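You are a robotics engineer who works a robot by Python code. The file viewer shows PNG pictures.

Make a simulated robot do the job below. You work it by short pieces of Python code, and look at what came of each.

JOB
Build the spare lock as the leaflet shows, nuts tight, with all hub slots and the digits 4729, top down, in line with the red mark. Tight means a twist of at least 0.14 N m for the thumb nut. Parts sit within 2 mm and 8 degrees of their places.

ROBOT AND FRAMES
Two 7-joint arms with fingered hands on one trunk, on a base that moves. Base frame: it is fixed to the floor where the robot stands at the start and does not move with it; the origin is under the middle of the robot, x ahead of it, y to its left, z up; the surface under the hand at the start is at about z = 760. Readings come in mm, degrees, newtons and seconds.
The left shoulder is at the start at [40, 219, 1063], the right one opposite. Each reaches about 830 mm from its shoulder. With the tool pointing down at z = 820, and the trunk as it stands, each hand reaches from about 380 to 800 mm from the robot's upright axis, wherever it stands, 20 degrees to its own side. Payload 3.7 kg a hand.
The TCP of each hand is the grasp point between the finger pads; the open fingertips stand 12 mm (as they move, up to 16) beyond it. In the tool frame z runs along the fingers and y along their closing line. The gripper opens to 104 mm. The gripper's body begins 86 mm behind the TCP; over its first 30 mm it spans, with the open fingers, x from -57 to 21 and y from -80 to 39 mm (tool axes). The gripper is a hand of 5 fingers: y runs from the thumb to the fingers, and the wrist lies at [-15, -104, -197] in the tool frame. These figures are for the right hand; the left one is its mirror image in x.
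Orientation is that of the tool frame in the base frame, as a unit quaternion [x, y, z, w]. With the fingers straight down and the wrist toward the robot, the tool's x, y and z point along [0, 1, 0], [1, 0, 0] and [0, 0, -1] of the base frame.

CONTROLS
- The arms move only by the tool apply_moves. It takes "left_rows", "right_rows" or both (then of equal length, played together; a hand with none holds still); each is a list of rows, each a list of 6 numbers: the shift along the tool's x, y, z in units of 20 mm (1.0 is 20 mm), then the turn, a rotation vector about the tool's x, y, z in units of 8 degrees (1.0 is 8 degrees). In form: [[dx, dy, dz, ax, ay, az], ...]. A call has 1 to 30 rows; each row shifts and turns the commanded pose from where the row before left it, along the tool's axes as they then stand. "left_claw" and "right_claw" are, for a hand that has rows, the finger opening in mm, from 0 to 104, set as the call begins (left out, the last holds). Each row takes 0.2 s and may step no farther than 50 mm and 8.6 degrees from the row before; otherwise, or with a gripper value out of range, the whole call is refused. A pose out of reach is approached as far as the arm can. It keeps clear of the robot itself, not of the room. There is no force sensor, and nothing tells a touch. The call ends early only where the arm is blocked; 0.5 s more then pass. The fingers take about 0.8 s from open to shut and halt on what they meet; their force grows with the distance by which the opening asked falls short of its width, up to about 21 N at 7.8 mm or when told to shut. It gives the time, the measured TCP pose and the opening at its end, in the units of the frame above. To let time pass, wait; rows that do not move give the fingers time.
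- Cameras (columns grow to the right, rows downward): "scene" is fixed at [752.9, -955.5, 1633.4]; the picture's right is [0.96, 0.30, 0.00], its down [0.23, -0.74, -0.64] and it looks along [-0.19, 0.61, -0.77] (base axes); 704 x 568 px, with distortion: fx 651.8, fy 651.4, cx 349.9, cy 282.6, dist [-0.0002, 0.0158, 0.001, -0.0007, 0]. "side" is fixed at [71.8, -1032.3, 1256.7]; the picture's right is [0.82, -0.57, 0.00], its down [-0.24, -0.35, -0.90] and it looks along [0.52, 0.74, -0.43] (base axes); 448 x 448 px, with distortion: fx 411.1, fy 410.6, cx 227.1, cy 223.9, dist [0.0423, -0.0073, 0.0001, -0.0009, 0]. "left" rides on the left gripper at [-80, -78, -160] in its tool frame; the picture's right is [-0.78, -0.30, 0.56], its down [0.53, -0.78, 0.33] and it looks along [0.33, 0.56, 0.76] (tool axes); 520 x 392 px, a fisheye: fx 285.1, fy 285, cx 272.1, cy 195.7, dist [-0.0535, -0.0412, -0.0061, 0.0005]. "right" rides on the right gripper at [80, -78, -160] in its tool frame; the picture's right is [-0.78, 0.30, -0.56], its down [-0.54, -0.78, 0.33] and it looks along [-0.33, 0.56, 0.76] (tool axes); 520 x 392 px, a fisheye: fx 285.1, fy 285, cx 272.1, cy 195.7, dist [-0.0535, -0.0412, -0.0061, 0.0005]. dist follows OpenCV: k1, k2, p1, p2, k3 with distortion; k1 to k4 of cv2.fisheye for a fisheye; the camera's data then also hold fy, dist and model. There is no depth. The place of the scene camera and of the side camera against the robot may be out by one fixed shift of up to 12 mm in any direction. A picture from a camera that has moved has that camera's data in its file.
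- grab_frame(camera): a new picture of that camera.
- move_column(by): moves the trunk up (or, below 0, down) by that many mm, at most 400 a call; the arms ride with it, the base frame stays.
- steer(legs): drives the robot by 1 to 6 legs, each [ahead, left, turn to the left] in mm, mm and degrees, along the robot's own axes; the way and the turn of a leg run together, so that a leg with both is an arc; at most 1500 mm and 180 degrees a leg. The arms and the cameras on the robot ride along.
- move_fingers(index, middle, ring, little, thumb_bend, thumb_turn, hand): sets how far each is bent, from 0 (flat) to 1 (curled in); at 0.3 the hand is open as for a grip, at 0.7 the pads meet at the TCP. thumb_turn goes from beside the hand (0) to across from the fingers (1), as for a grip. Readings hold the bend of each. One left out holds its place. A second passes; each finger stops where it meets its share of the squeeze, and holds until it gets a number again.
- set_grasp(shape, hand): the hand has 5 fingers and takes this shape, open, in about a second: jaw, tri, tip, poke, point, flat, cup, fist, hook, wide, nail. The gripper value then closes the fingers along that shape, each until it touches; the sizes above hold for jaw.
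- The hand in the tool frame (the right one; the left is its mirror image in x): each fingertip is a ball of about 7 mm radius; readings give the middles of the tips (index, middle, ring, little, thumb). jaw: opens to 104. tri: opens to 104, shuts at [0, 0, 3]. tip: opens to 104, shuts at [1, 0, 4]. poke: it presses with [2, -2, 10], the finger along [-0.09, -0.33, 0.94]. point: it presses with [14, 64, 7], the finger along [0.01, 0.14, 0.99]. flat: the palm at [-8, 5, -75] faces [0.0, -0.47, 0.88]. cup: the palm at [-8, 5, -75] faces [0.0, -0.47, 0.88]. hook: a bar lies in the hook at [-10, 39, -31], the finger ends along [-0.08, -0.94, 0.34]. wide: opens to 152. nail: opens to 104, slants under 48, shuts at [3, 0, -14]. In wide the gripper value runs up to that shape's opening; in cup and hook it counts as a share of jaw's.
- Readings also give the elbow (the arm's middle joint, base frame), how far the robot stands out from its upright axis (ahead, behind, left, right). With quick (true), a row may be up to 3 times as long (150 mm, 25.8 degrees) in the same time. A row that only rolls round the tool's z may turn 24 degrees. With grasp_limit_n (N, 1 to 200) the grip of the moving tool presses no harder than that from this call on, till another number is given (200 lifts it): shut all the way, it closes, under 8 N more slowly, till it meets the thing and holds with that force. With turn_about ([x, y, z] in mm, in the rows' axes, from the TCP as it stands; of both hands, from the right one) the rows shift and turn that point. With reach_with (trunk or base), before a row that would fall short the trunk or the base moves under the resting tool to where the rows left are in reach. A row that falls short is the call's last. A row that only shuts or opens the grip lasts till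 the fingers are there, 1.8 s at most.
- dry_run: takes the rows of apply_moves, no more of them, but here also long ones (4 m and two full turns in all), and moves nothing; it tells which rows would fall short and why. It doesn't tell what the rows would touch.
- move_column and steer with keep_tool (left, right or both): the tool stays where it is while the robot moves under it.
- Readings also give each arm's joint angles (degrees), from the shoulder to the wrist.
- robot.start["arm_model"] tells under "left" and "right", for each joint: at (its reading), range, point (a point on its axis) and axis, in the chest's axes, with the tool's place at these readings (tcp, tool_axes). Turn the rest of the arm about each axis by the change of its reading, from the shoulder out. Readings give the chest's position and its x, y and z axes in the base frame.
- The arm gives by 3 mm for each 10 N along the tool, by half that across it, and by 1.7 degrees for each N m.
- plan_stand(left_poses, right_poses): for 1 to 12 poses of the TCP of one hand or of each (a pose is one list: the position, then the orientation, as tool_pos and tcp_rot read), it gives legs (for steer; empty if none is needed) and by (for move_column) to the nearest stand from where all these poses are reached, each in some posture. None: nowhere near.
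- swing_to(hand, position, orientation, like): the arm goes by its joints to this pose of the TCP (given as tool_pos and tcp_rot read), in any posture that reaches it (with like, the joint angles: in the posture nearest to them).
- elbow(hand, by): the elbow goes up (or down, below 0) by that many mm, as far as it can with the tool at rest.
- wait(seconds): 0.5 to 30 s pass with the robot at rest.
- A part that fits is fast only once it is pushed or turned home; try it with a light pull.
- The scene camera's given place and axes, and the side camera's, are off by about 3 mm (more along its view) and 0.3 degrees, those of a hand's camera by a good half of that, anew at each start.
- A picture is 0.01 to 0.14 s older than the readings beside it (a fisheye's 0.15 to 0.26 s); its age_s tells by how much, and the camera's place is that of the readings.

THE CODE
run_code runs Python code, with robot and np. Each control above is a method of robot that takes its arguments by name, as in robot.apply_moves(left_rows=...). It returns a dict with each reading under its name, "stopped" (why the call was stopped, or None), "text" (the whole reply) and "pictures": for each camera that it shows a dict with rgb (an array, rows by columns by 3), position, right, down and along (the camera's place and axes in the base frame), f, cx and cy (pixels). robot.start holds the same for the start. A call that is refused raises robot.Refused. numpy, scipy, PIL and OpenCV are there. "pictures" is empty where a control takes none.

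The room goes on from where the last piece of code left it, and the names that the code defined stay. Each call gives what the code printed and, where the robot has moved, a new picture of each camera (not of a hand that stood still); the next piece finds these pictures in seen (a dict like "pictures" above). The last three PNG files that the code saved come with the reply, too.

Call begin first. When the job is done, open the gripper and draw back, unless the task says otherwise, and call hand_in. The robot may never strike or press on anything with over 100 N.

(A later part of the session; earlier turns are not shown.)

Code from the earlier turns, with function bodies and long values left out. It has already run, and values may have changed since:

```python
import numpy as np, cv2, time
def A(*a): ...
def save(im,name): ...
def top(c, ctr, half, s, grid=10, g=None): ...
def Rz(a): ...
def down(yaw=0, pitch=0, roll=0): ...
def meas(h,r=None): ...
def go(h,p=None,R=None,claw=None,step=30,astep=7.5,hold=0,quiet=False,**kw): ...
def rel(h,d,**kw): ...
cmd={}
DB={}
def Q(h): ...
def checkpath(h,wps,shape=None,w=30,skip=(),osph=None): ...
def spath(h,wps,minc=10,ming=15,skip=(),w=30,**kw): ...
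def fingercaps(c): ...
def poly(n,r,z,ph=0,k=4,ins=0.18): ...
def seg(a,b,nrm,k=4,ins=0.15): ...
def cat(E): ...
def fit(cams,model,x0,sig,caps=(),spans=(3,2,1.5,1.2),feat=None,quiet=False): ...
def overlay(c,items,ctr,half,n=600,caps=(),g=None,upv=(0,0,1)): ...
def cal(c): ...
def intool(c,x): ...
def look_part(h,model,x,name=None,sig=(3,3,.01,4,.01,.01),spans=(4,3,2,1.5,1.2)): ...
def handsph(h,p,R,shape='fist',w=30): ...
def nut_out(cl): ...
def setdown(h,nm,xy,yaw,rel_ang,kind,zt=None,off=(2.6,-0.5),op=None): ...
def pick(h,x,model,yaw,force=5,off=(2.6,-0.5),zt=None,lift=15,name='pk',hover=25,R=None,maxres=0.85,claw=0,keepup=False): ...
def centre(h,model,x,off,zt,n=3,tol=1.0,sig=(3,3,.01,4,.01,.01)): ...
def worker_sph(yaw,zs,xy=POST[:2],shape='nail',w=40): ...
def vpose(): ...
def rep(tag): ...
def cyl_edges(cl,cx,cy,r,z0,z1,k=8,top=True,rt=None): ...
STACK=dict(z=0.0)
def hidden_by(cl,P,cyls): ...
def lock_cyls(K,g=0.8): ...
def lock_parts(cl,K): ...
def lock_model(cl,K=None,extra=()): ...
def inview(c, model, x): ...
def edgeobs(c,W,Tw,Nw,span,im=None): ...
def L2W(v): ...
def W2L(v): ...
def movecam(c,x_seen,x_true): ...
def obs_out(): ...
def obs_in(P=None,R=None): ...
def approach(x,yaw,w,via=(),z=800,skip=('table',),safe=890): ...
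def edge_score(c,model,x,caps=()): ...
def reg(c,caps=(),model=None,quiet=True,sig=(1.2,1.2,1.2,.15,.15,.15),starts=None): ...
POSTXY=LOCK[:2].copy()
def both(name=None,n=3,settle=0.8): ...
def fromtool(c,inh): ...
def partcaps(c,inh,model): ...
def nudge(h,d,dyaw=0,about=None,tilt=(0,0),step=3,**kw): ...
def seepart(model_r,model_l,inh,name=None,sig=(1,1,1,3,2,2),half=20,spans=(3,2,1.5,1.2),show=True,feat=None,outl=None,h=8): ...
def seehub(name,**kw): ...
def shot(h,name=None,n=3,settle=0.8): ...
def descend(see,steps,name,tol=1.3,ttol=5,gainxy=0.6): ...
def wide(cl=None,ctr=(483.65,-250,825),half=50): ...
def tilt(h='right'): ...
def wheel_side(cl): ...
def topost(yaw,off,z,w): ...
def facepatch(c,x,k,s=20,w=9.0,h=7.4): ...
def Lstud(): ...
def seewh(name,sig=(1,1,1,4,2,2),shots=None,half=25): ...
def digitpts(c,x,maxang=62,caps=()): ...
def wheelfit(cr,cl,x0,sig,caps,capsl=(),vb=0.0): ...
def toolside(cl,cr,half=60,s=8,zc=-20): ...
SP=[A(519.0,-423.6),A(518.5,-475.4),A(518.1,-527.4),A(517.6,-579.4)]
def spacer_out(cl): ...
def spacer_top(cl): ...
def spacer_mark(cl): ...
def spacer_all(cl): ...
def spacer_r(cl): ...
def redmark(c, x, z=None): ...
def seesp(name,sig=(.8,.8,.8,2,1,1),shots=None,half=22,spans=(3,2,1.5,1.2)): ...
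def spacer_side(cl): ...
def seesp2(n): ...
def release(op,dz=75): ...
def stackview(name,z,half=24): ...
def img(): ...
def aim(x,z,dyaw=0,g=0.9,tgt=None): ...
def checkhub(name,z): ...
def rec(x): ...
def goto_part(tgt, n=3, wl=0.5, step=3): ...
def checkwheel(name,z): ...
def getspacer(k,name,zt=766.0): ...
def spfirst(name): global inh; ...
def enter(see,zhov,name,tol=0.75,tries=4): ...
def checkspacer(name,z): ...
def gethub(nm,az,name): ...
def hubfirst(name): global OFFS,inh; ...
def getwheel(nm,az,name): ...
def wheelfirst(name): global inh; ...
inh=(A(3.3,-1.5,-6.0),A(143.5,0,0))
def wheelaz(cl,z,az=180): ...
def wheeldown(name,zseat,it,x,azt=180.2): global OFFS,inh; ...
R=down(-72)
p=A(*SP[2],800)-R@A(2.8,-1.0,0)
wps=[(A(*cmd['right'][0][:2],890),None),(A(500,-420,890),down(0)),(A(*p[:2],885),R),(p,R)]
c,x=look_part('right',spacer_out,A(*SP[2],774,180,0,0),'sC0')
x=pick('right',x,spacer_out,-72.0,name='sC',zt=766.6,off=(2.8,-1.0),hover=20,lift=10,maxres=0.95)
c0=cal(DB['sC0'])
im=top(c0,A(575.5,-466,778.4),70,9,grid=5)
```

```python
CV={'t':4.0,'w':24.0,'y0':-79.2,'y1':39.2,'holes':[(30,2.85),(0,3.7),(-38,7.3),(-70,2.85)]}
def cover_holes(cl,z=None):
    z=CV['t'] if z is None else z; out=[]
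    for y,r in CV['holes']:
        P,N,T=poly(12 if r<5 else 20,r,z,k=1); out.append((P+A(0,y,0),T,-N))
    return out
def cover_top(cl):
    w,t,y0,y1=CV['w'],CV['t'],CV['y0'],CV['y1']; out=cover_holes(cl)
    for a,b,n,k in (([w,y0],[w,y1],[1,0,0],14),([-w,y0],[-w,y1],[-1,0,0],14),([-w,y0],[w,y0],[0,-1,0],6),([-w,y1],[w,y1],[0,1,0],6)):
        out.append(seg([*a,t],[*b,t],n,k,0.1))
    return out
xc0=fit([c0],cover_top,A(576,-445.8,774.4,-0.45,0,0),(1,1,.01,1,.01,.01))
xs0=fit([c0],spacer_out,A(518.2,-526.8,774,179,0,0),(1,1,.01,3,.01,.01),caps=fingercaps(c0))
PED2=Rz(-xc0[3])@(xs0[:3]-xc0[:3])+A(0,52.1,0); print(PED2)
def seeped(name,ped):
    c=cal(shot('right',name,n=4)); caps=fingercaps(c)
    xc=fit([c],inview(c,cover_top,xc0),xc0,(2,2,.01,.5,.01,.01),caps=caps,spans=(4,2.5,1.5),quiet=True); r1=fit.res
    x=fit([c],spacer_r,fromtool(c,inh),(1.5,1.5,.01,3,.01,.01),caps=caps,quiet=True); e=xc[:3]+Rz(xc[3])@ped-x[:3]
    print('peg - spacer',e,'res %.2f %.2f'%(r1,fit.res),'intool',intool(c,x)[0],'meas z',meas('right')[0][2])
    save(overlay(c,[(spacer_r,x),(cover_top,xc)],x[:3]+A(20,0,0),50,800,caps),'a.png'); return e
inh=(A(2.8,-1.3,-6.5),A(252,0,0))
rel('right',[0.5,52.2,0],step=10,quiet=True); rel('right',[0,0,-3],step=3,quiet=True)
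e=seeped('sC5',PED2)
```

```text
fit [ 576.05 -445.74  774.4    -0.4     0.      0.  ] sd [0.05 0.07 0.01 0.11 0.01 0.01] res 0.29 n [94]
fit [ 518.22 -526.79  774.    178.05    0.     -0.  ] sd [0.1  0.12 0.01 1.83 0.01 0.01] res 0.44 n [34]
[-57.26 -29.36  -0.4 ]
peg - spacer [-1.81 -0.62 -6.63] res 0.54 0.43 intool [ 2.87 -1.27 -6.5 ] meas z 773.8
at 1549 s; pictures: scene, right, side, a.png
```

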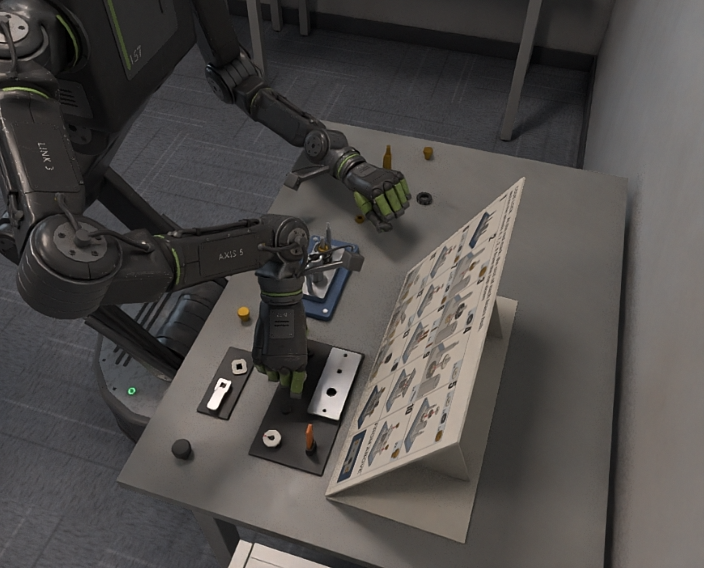

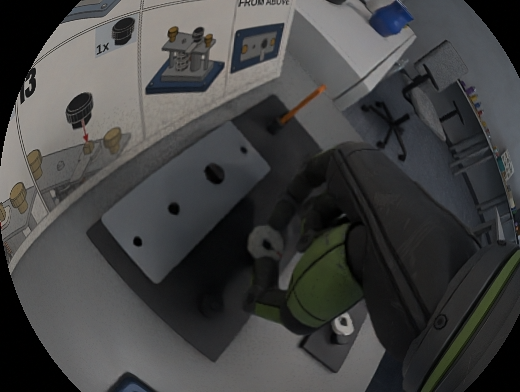

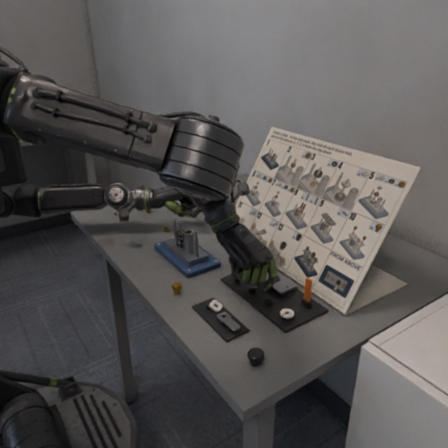

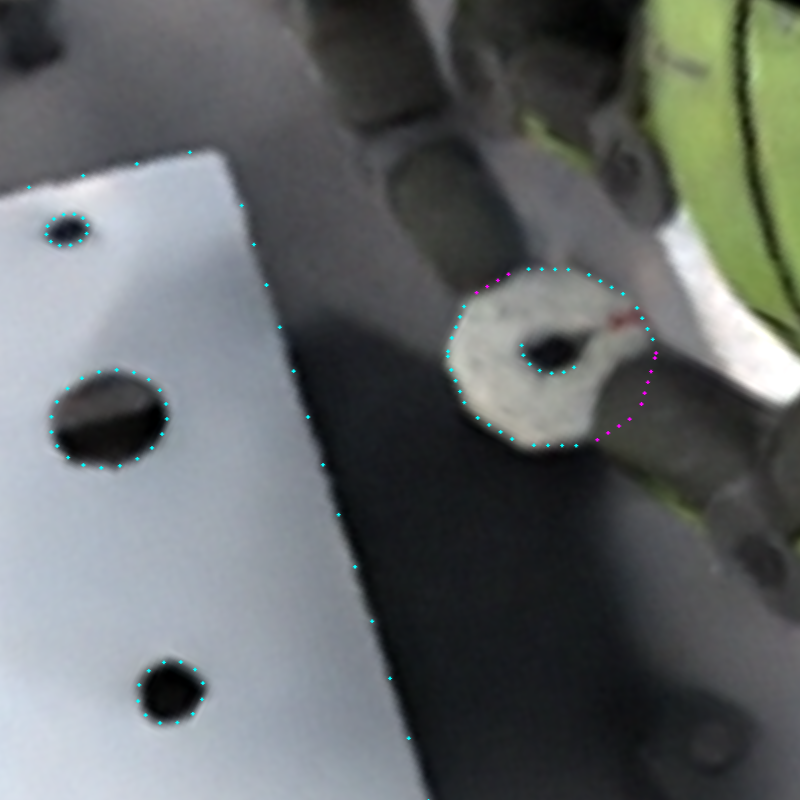

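```python
def setonped(e,ped,name):
    rel('right',[0.85*e[0],0.85*e[1],-3.0],step=2,quiet=True); e=seeped(name+'a',ped)
    if np.linalg.norm(e[:2])>0.9:
        rel('right',[0.7*e[0],0.7*e[1],0.3],step=2,quiet=True); e=seeped(name+'b',ped)
    rel('right',[0.4*e[0],0.4*e[1],e[2]+0.3],step=1.5,quiet=True); e=seeped(name+'c',ped)
    go('right',claw=34,hold=3,quiet=True); rel('right',[0,0,30],step=6,quiet=True)
    c=cal(shot('right',name+'d',n=4)); x=fit([c],spacer_r,A(*SP[1],774,180,0,0),(2,2,.01,4,3,3),caps=fingercaps(c)); print('red',x[3]+redmark(c,x))
    cl=reg(cal(shot('left',name+'l',n=4)))
    save(np.hstack([overlay(c,[(spacer_r,x)],x[:3],22,600),overlay(cl,[(spacer_out,A(*x[:2],774,180,0,0))],x[:3],30,600)]),'a.png'); return x
x=setonped(e,PED2,'sC6')
```

```text
peg - spacer [ 0.52  0.61 -2.47] res 0.62 0.45 intool [ 2.81 -1.17 -6.5 ] meas z 769.2
peg - spacer [ 0.38 -0.13 -1.85] res 0.47 0.43 intool [ 2.83 -1.2  -6.5 ] meas z 769.8
fit [ 517.35 -475.81  774.    181.62    1.77    2.22] sd [0.1  0.09 0.01 1.9  1.14 1.5 ] res 0.43 n [44]
red 179.8512516834191
at 1557 s; pictures: scene, right, side, a.png
```

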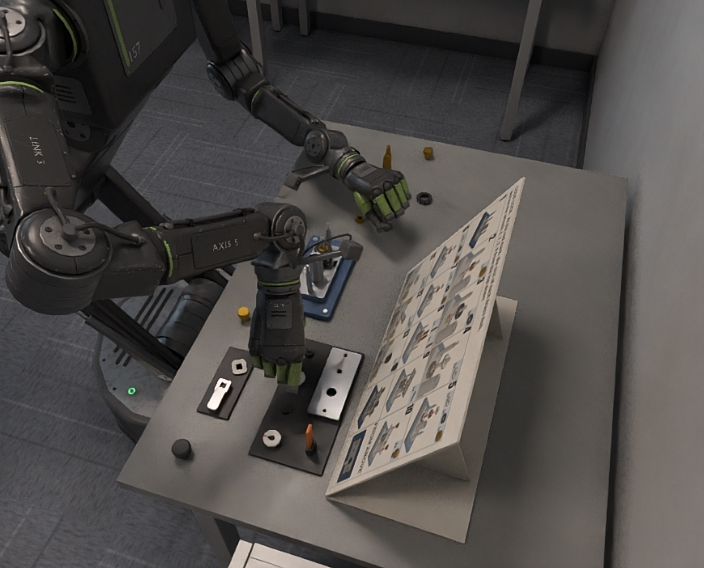

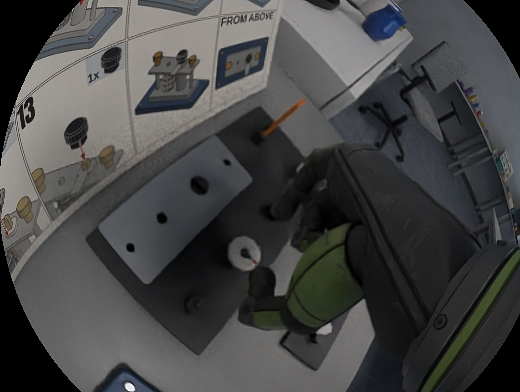

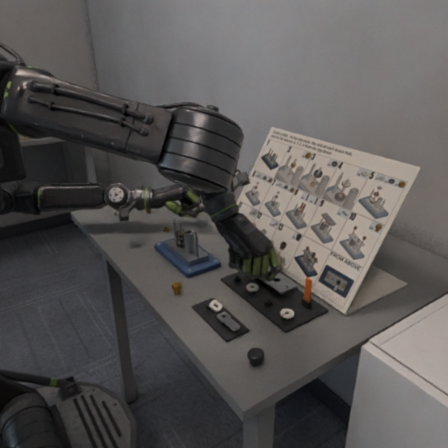

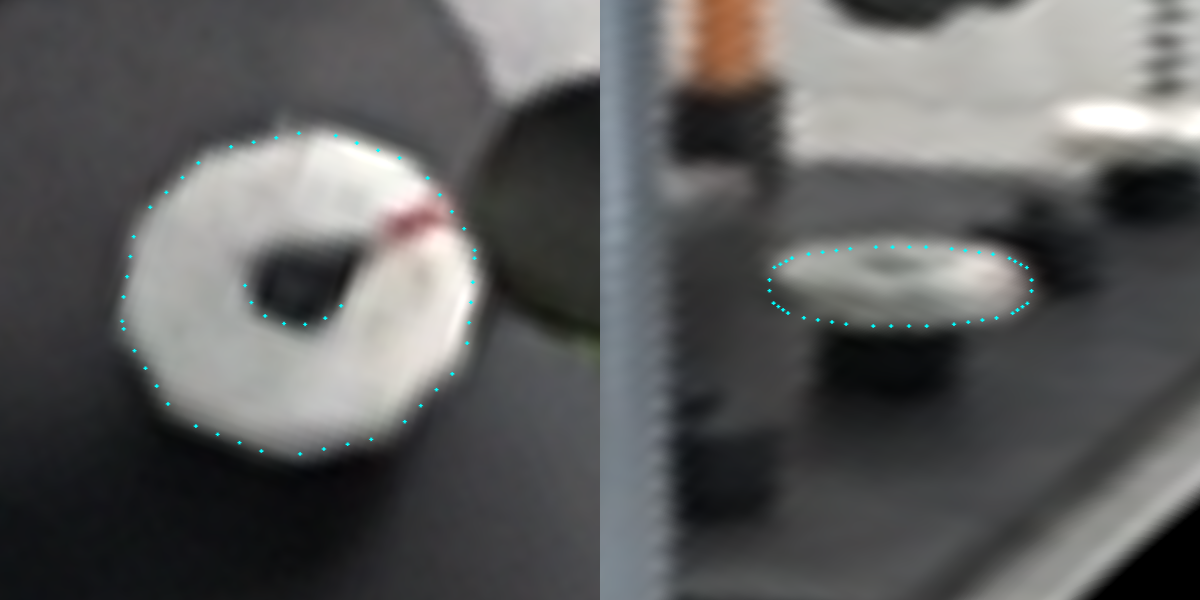

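```python
SPX={1:x[:2].copy()}
R=down(-72); p=A(*SP[3],800)-R@A(2.8,-1.0,0)
print(checkpath('right',[(p,R),(p-A(0,0,34),R)],w=34,skip=('table','tray')))
spath('right',[(A(*cmd['right'][0][:2],805),None),(p,R)],step=20,w=34,skip=('table','tray'))
x=pick('right',A(*SP[3],774,180,0,0),spacer_out,-72.0,name='sD',zt=766.6,off=(2.8,-1.0),hover=20,lift=16,maxres=0.95); save(img(),'b.png')
rel('right',[1.1,156.3,0],step=12,quiet=True); rel('right',[0,0,-9],step=3,quiet=True)
PED1=PED2+A(0,52.1,0)
e=seeped('sD5',PED1)
```

```text
clear 12 spring, gap 210; every row is in reach
clear 13 spring, gap 198; every row is in reach
right at [ 514.7 -581.1  802.2] err [-0.55  0.12  2.2 ] [-0.17  0.32 -0.17] w 34.5 t 1558.6
fit [ 519.07 -579.48  774.    180.39    0.     -0.  ] sd [0.09 0.11 0.01 2.02 0.01 0.01] res 0.44 n [35]
fit [ 517.73 -579.01  774.    179.94    0.     -0.  ] sd [0.09 0.1  0.01 1.94 0.01 0.01] res 0.39 n [34]
fit [ 518.37 -580.08  774.    180.61    0.     -0.  ] sd [0.09 0.1  0.01 1.8  0.01 0.01] res 0.38 n [38]
fit [ 518.13 -579.62  774.    179.23    0.     -0.  ] sd [0.09 0.1  0.01 1.85 0.01 0.01] res 0.35 n [38]
last miss (tool) [0.16 0.08 0.  ] yaw -72.0 part 179.23062858687027
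right at [ 516.4 -581.6  766.9] err [0.06 0.6  2.9 ] [-0.17  0.32 -0.17] w 18.8 t 1567.3
width 18.0 [  3.   16.5 -13.6   3.1 -19.5 -14.1]
peg - spacer [ 0.09 -1.08 -4.28] res 0.50 0.28 intool [ 3.24 -1.76 -6.5 ] meas z 771.3
at 1575 s; pictures: scene, right, side, b.png, a.png
```

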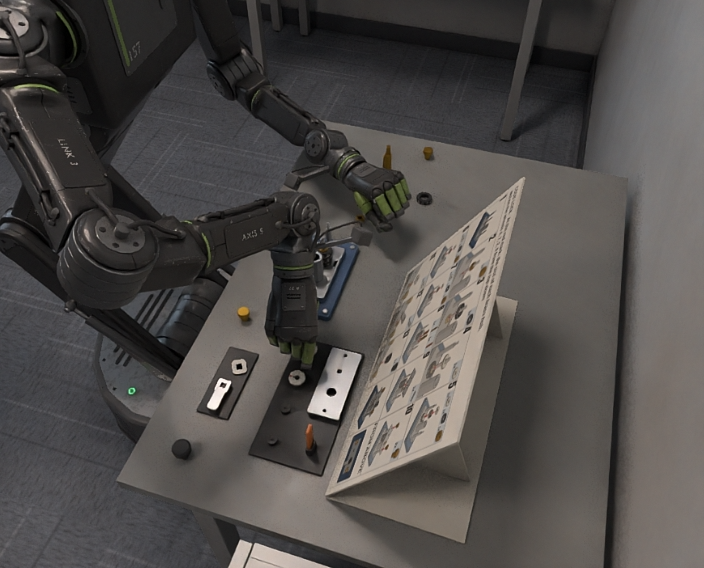

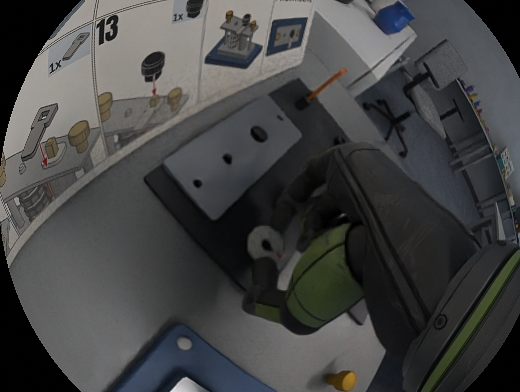

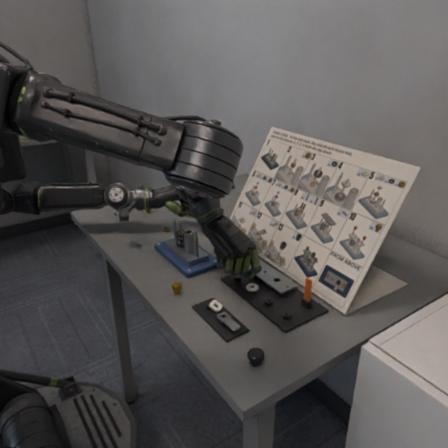

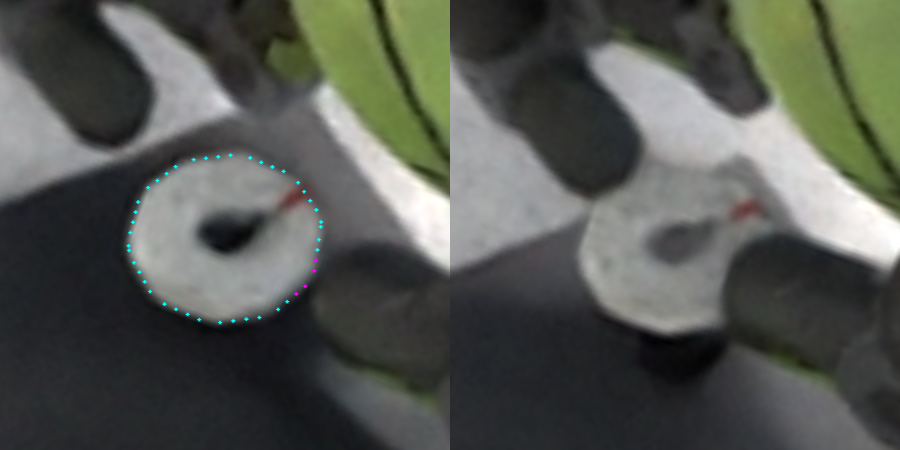

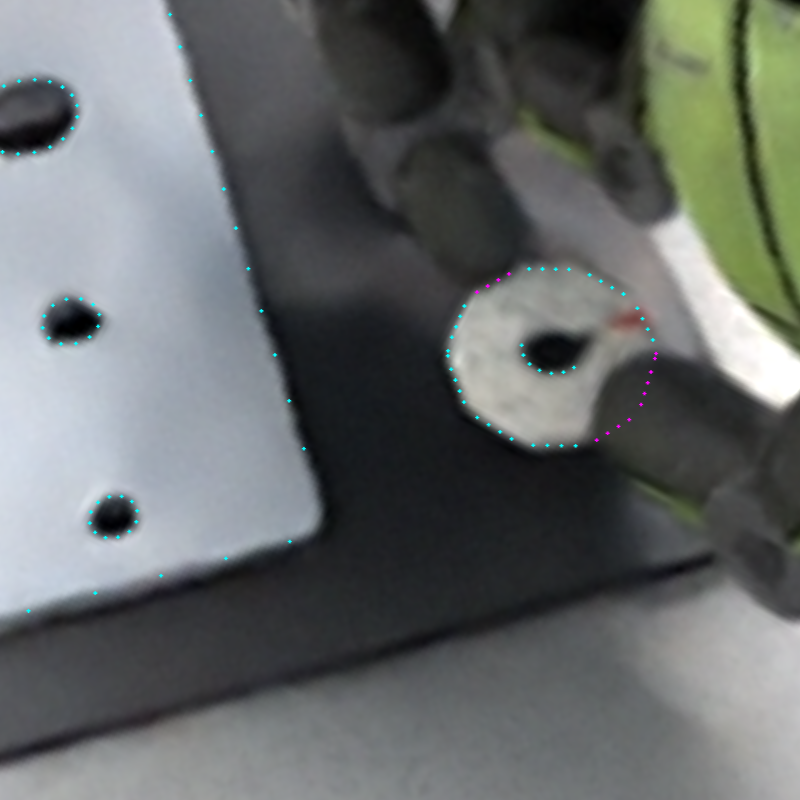

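```python
rel('right',[0,-0.9,-1.0],step=2,quiet=True); e=seeped('sD6',PED1)
rel('right',[0.5*e[0],0.5*e[1],e[2]-0.2],step=1.5,quiet=True); e=seeped('sD7',PED1)
go('right',claw=34,hold=3,quiet=True); rel('right',[0,0,30],step=6,quiet=True)
c=cal(shot('right','sD8',n=4)); x=fit([c],spacer_r,A(*SP[0],774,180,0,0),(2,2,.01,4,3,3),caps=fingercaps(c)); print('red',x[3]+redmark(c,x)); SPX[0]=x[:2].copy()
cl=reg(cal(shot('left','sD8l',n=4)))
save(np.hstack([overlay(c,[(spacer_r,x)],x[:3],22,600),overlay(cl,[(spacer_out,A(*x[:2],774,180,0,0))],x[:3],30,600)]),'c.png')
spath('right',[(A(*cmd['right'][0][:2],890),None),(A(510,-450,890),down(36))],step=20,w=34,skip=('table','tray'))
SP[1]=0.5*(SPX[1]+A(519,-475.8))
getspacer(1,'sE',zt=766.3)
topost(36.5,(3.0,-1.6,-6.0),852,20)
x,it=spfirst('u0')
```

```text
peg - spacer [-0.72 -0.77 -3.48] res 0.49 0.29 intool [ 3.24 -1.76 -6.5 ] meas z 770.3
peg - spacer [ 0.04  0.62 -0.69] res 0.54 0.35 intool [ 3.15 -1.71 -6.5 ] meas z 768.2
fit [ 519.3  -423.21  774.    180.36    1.21   -0.24] sd [0.09 0.09 0.01 1.92 1.16 1.48] res 0.49 n [47]
red 181.0466474473684
clear 41 lock, gap 162; every row is in reach
right at [ 510.4 -449.5  892.3] err [0.4 0.5 2.3] [-0.1   0.31 -0.26] w 34.8 t 1587.5
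clear 25 tray, gap 233; every row is in reach
right at [ 518.8 -478.5  800. ] err [-1.99 -1.13 -0.  ] [-0.15  0.46 -0.26] w 36.5 t 1590.3
fit [ 518.67 -476.07  774.    181.7    -0.      0.  ] sd [0.1  0.09 0.01 1.62 0.01 0.01] res 0.53 n [41]
fit [ 519.36 -476.78  774.    182.17   -0.      0.  ] sd [0.11 0.09 0.01 1.99 0.01 0.01] res 0.48 n [37]
fit [ 519.1  -475.91  774.    181.41    0.      0.  ] sd [0.09 0.08 0.01 1.74 0.01 0.01] res 0.33 n [40]
fit [ 518.93 -476.89  774.    181.63   -0.      0.  ] sd [0.09 0.07 0.01 1.43 0.01 0.01] res 0.37 n [44]
last miss (tool) [-0.17  0.5   0.  ] yaw 36.0 part 181.6277478258854
right at [ 522.4 -479.4  765.2] err [-0.29 -0.86  0.84] [-0.1   0.31 -0.16] w 20.4 t 1599.3
width 18.9 [  2.8  15.9 -12.9   2.1 -19.6 -15.3]
clear 24 tray, gap 62; every row is in reach
right at [ 486.  -247.7  885.5] err [-0.72  0.76  0.5 ] [-0.1   0.56 -0.25] w 18.9 t 1606.5
0 1.319 [144.9    1.2   -0.61]
-8 1.44 [147.59  -2.8   -4.58]
8 1.319 [145.02  -3.66   4.72]
regR [-0.59  0.79 -0.66] regL [-0.82  0.94 -1.6 ] meas [ 486.1 -247.2  846.8] cmd [ 486.64 -249.49  845.93] w 18.9
part rel post [ -0.11   1.17 852.55] az 184.0 red 183.9 tilt [-1.65 -5.09] res 0.41 | in tool [ 3.21 -1.27 -5.23] [147.58  -3.48  -4.57]
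at 1611 s; pictures: scene, right, side, c.png, b.png, a.png
```

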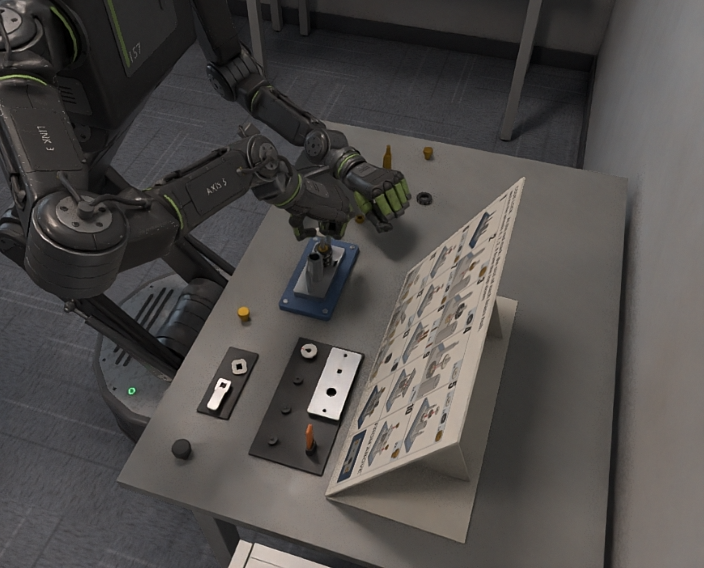

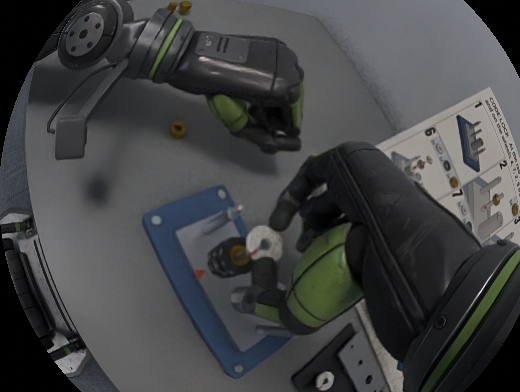

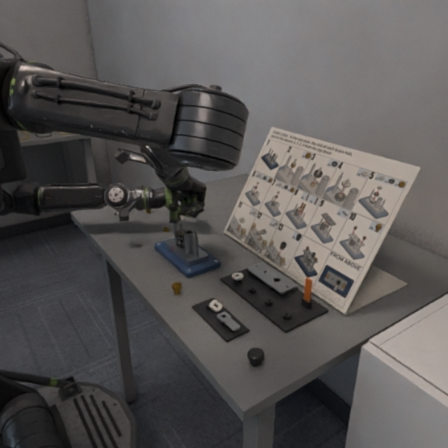

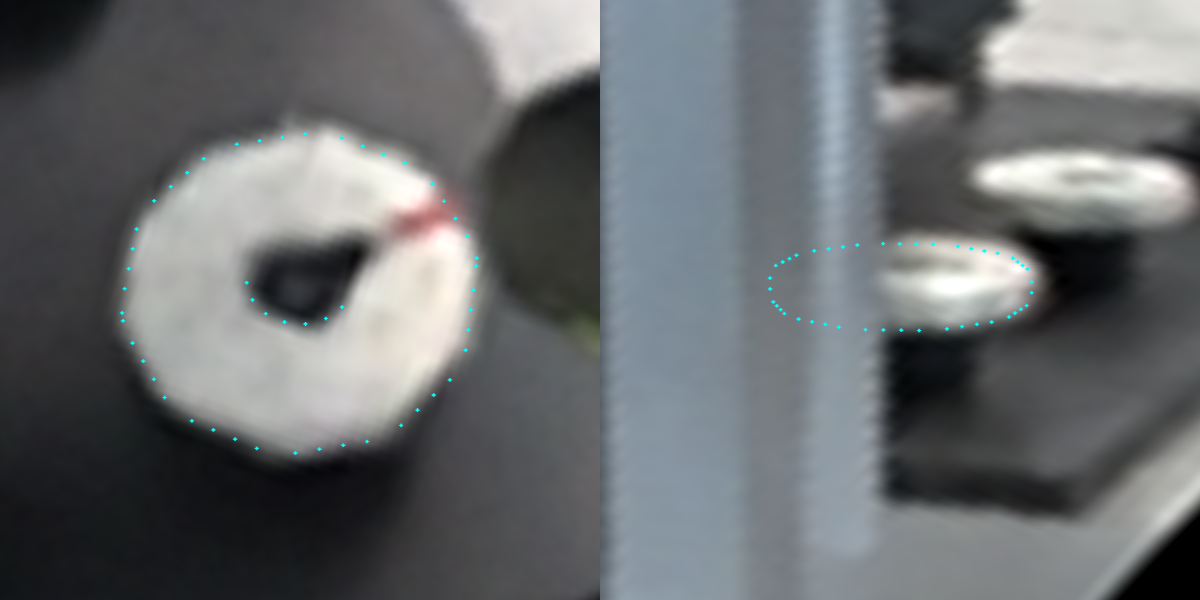

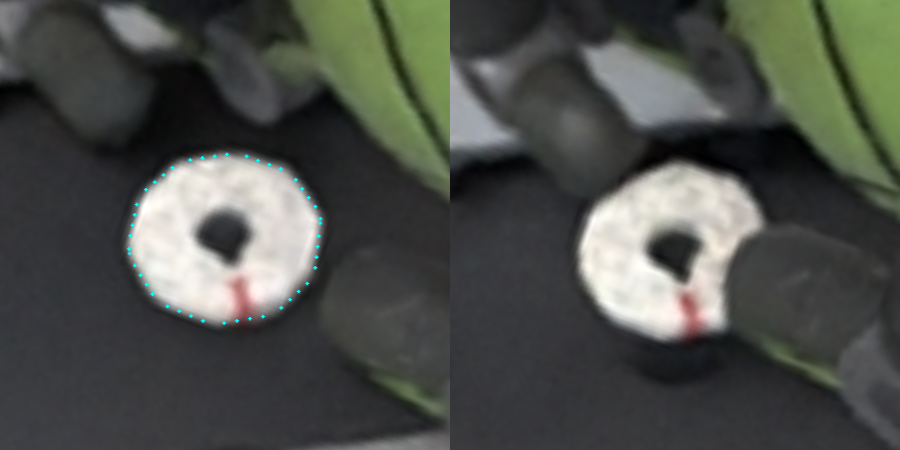

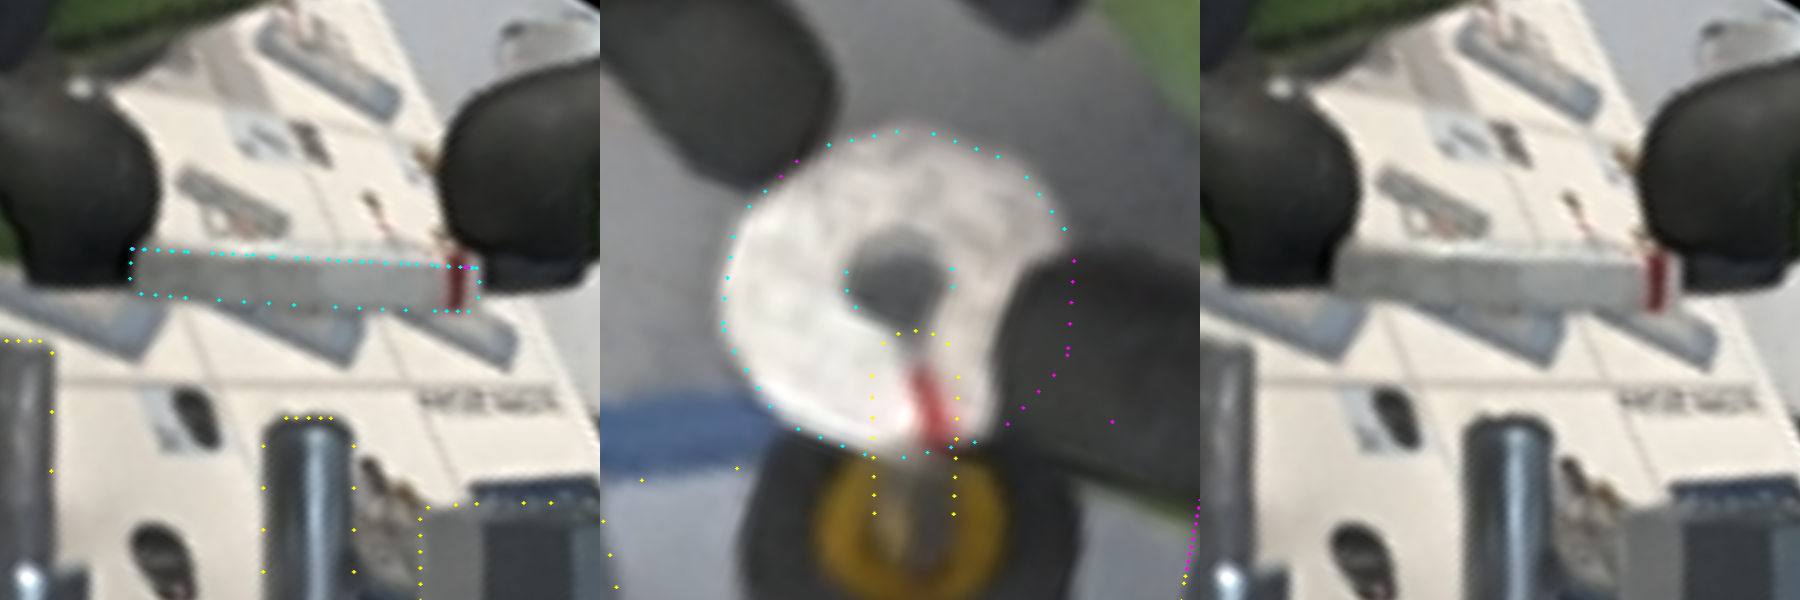

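```python
nudge('right',[0,0,0],-4,about=inh[0])
x,it=seesp2('u1')
OFFS=[];rec(x)
print(x,it)
```

```text
regR [ 0.45 -0.65  0.43] regL [-0.83  0.87 -1.63] meas [ 486.8 -248.9  847.4] cmd [ 486.51 -249.7   845.93] w 18.9
part rel post [ -0.15   0.5  852.26] az 181.1 red 179.2 tilt [-2.13 -4.34] res 0.48 | in tool [ 3.47 -1.66 -5.95] [148.54  -2.66  -4.17]
[ 483.5  -246.5   852.26  181.06   -2.13   -4.34] (array([ 3.47, -1.66, -5.95]), array([148.54,  -2.66,  -4.17]))
at 1612 s; pictures: scene, right, side, a.png
```

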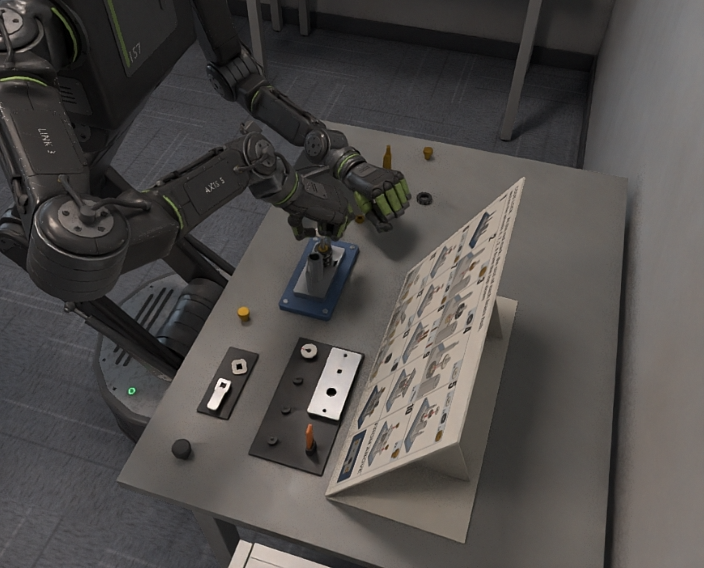

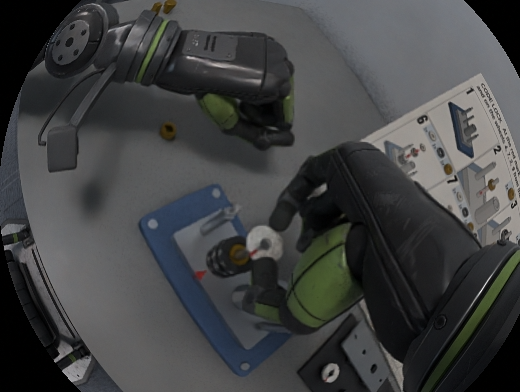

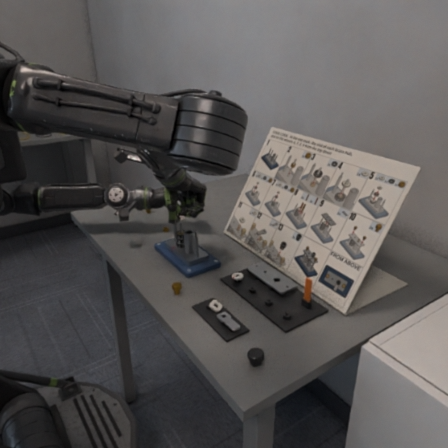

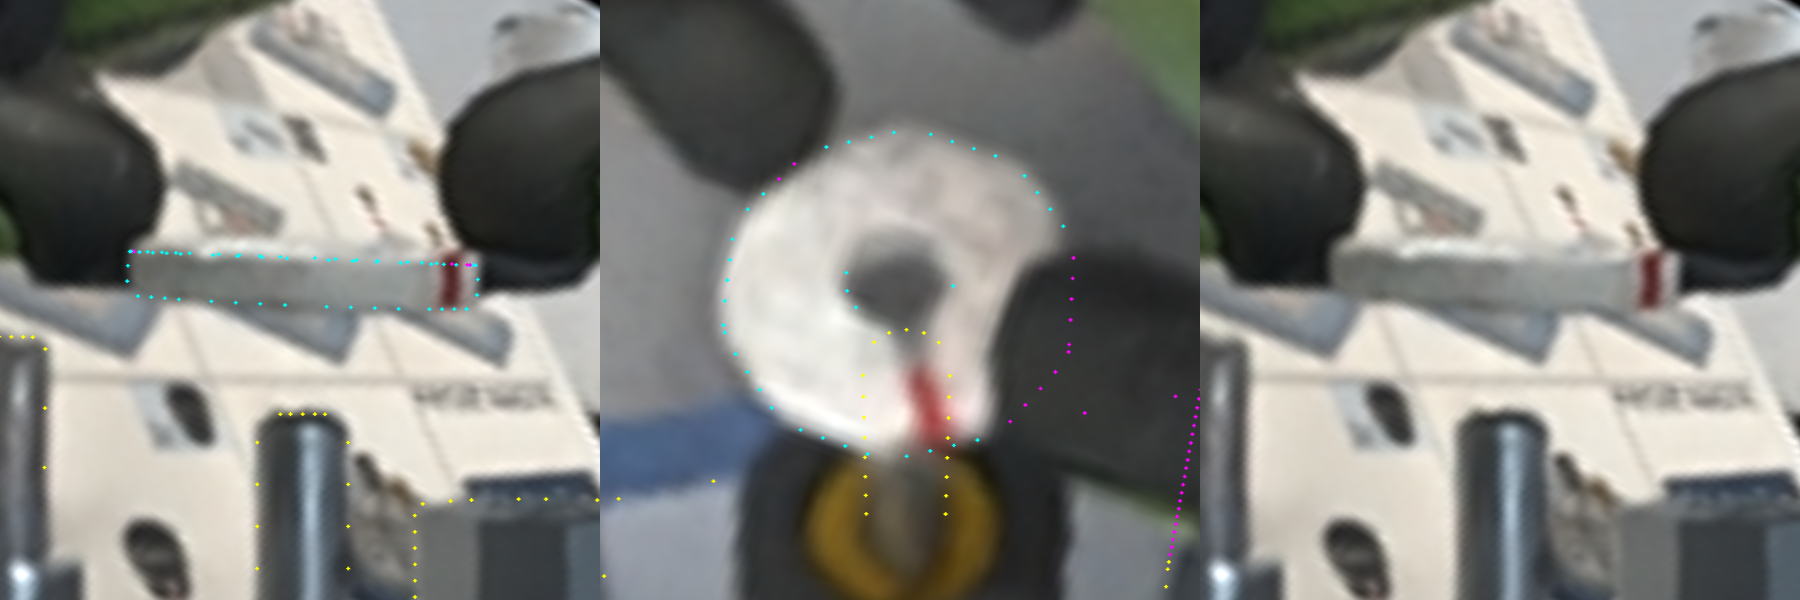

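```python
import inspect
r=enter(seesp2,846.6,'u2')
print(r)
```

```text
regR [-0.91 -0.21 -0.04] regL [-1.02  1.13 -1.43] meas [ 486.3 -249.1  840.7] cmd [ 486.66 -250.2   840.28] w 18.9
part rel post [  0.14   0.64 846.97] az 181.1 red 179.0 tilt [-0.5  -3.34] res 0.52 | in tool [ 3.38 -1.48 -5.42] [148.6   -2.63  -2.38]
(array([ 483.79, -246.36,  846.97,  181.08,   -0.5 ,   -3.34]), (array([ 3.38, -1.48, -5.42]), array([148.6 ,  -2.63,  -2.38])), True)
at 1615 s; pictures: scene, right, side, a.png
```

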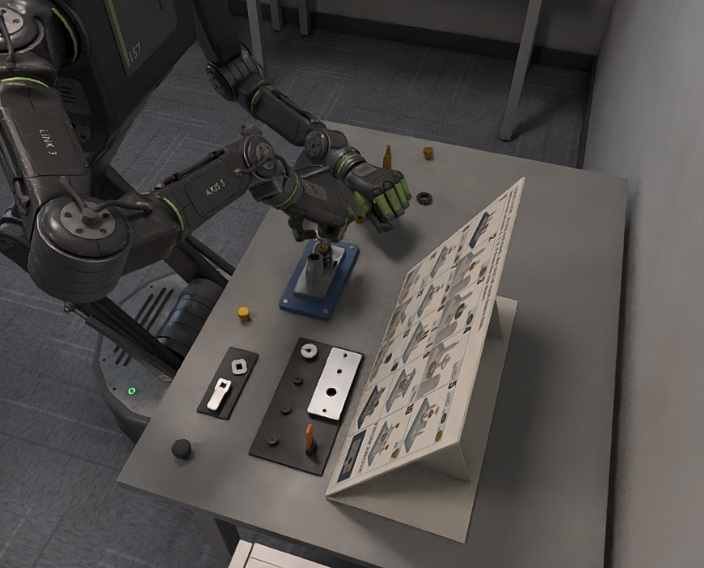

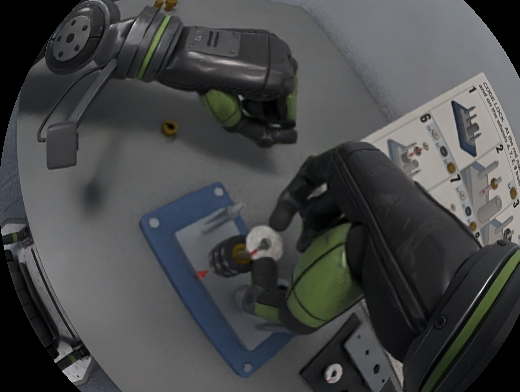

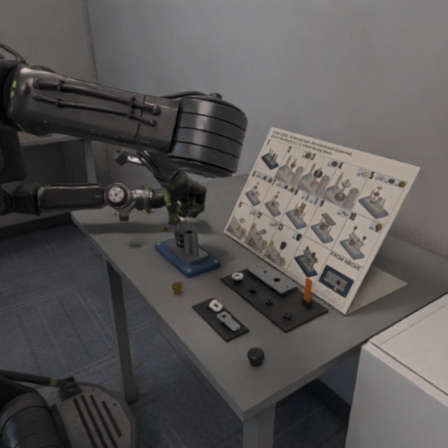

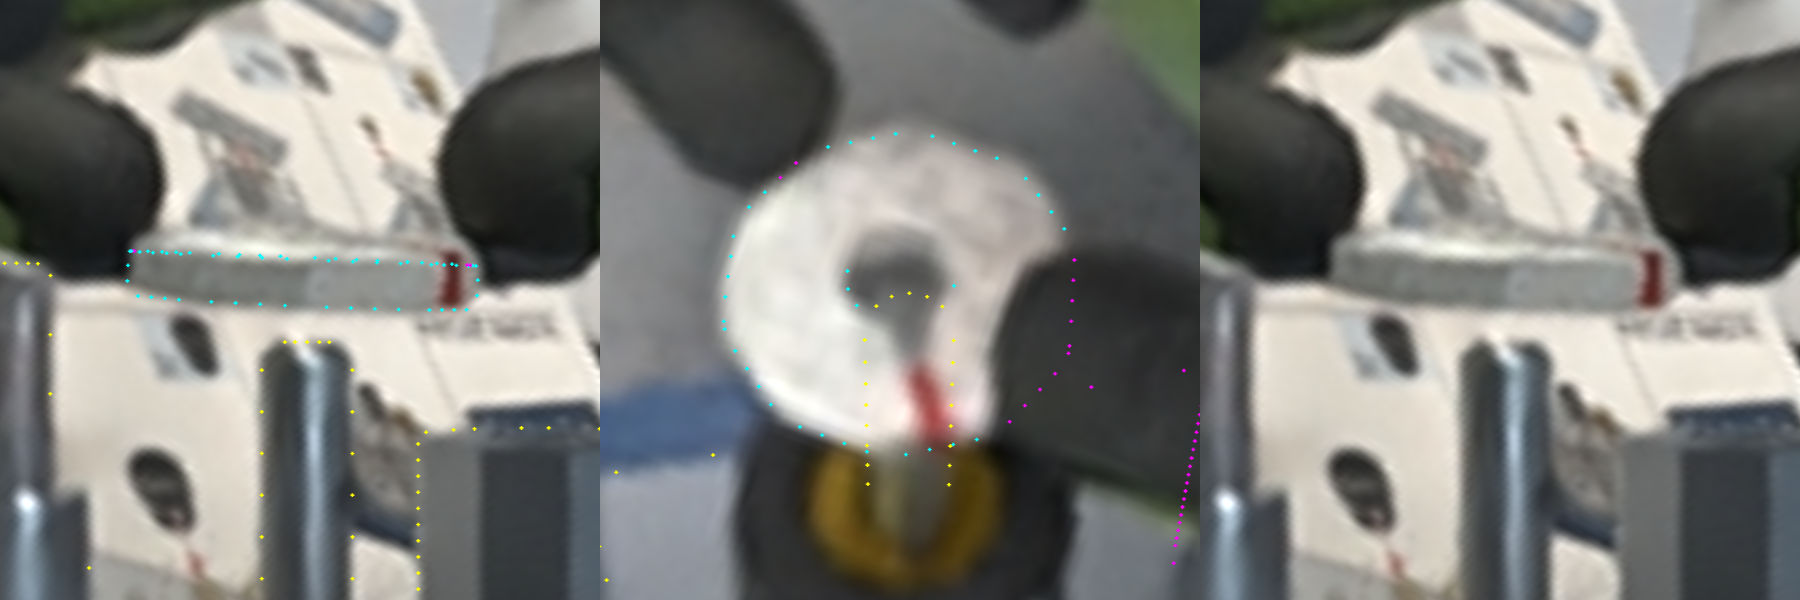

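```python
goto_part([*POSTXY,844.8])
r=descend(seesp2,[3.5,4],'u3',tol=2,ttol=15)
print(r)
```

```text
regR [ 0.64 -0.69 -0.71] regL [-1.14  1.29 -1.35] meas [ 487.9 -249.9  834. ] cmd [ 486.55 -250.68  834.7 ] w 18.9
part rel post [  0.31  -0.18 840.57] az 180.8 red 179.4 tilt [-1.07 -2.49] res 0.49 | in tool [ 3.29 -1.3  -5.23] [148.41  -1.59  -2.23]
regR [ 0.68  0.01 -0.48] regL [-1.23  1.39 -1.34] meas [ 486.9 -249.2  831.9] cmd [ 486.55 -250.68  830.7 ] w 19.3
part rel post [  0.38  -0.35 838.47] az 179.6 red 179.4 tilt [-5.02 -4.35] res 0.46 | in tool [ 3.15 -1.43 -5.59] [147.18  -1.19  -6.64]
(array([ 484.03, -247.35,  838.47,  179.64,   -5.02,   -4.35]), (array([ 3.15, -1.43, -5.59]), array([147.18,  -1.19,  -6.64])))
at 1620 s; pictures: scene, right, side, a.png
```

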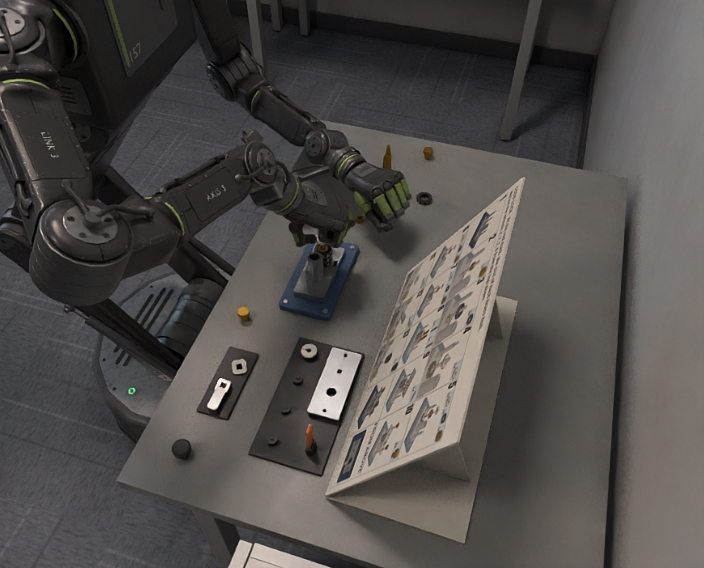

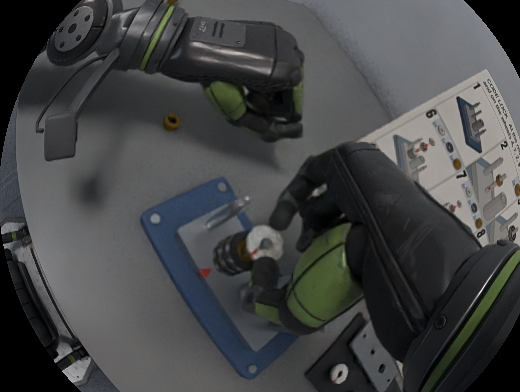

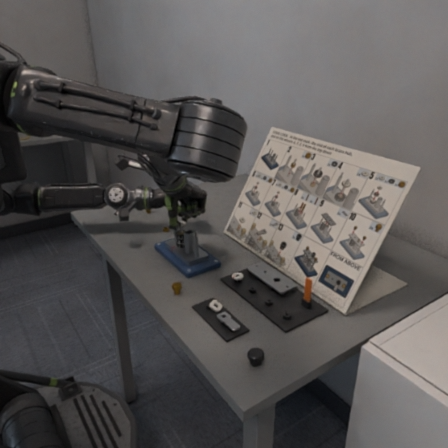

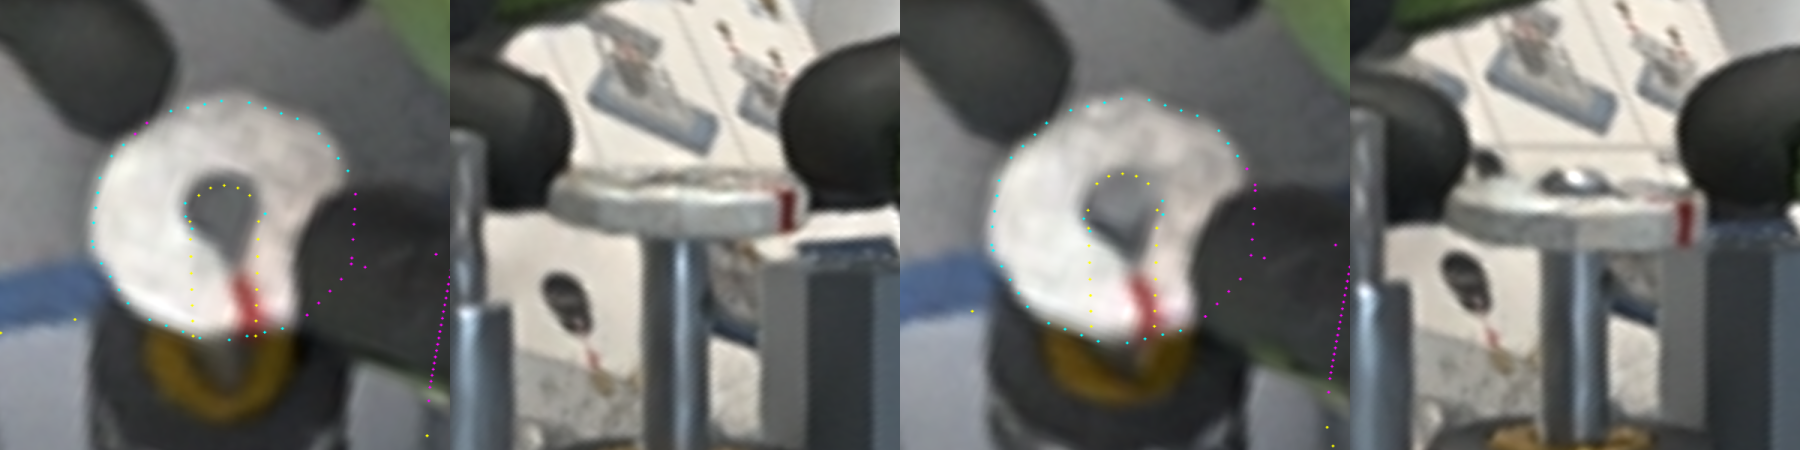

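```python
r=descend(seesp2,[4,3.5,3.5],'u4',tol=2,ttol=15)
print(r)
```

```text
regR [-0.1  -0.37 -0.05] regL [-1.84  1.84 -0.92] meas [ 485.9 -250.   828. ] cmd [ 486.55 -250.68  826.7 ] w 19.4
part rel post [  0.22  -0.46 833.99] az 178.9 red 179.6 tilt [-5.01 -3.88] res 0.52 | in tool [ 3.2  -1.38 -5.72] [146.44  -0.64  -6.39]
regR [ 0.   -0.73 -0.85] regL [-1.31  1.4  -1.26] meas [ 486.2 -251.2  823.9] cmd [ 486.55 -250.68  823.2 ] w 19.2
part rel post [  0.33  -0.66 830.86] az 180.0 red 180.6 tilt [-0.92 -0.79] res 0.52 | in tool [ 3.03 -0.81 -5.7 ] [147.58  -0.32  -1.24]
regR [ 0.77  0.58 -1.89] regL [-1.45  1.34 -1.26] meas [ 487.2 -250.3  819.8] cmd [ 486.55 -250.68  819.7 ] w 19.2
part rel post [  0.56  -0.79 826.99] az 180.0 red 180.1 tilt [-0.22 -0.18] res 0.55 | in tool [ 2.94 -0.71 -5.14] [147.64  -0.23  -0.46]
(array([ 484.21, -247.79,  826.99,  179.96,   -0.22,   -0.18]), (array([ 2.94, -0.71, -5.14]), array([147.64,  -0.23,  -0.46])))
at 1626 s; pictures: scene, right, side, a.png
```

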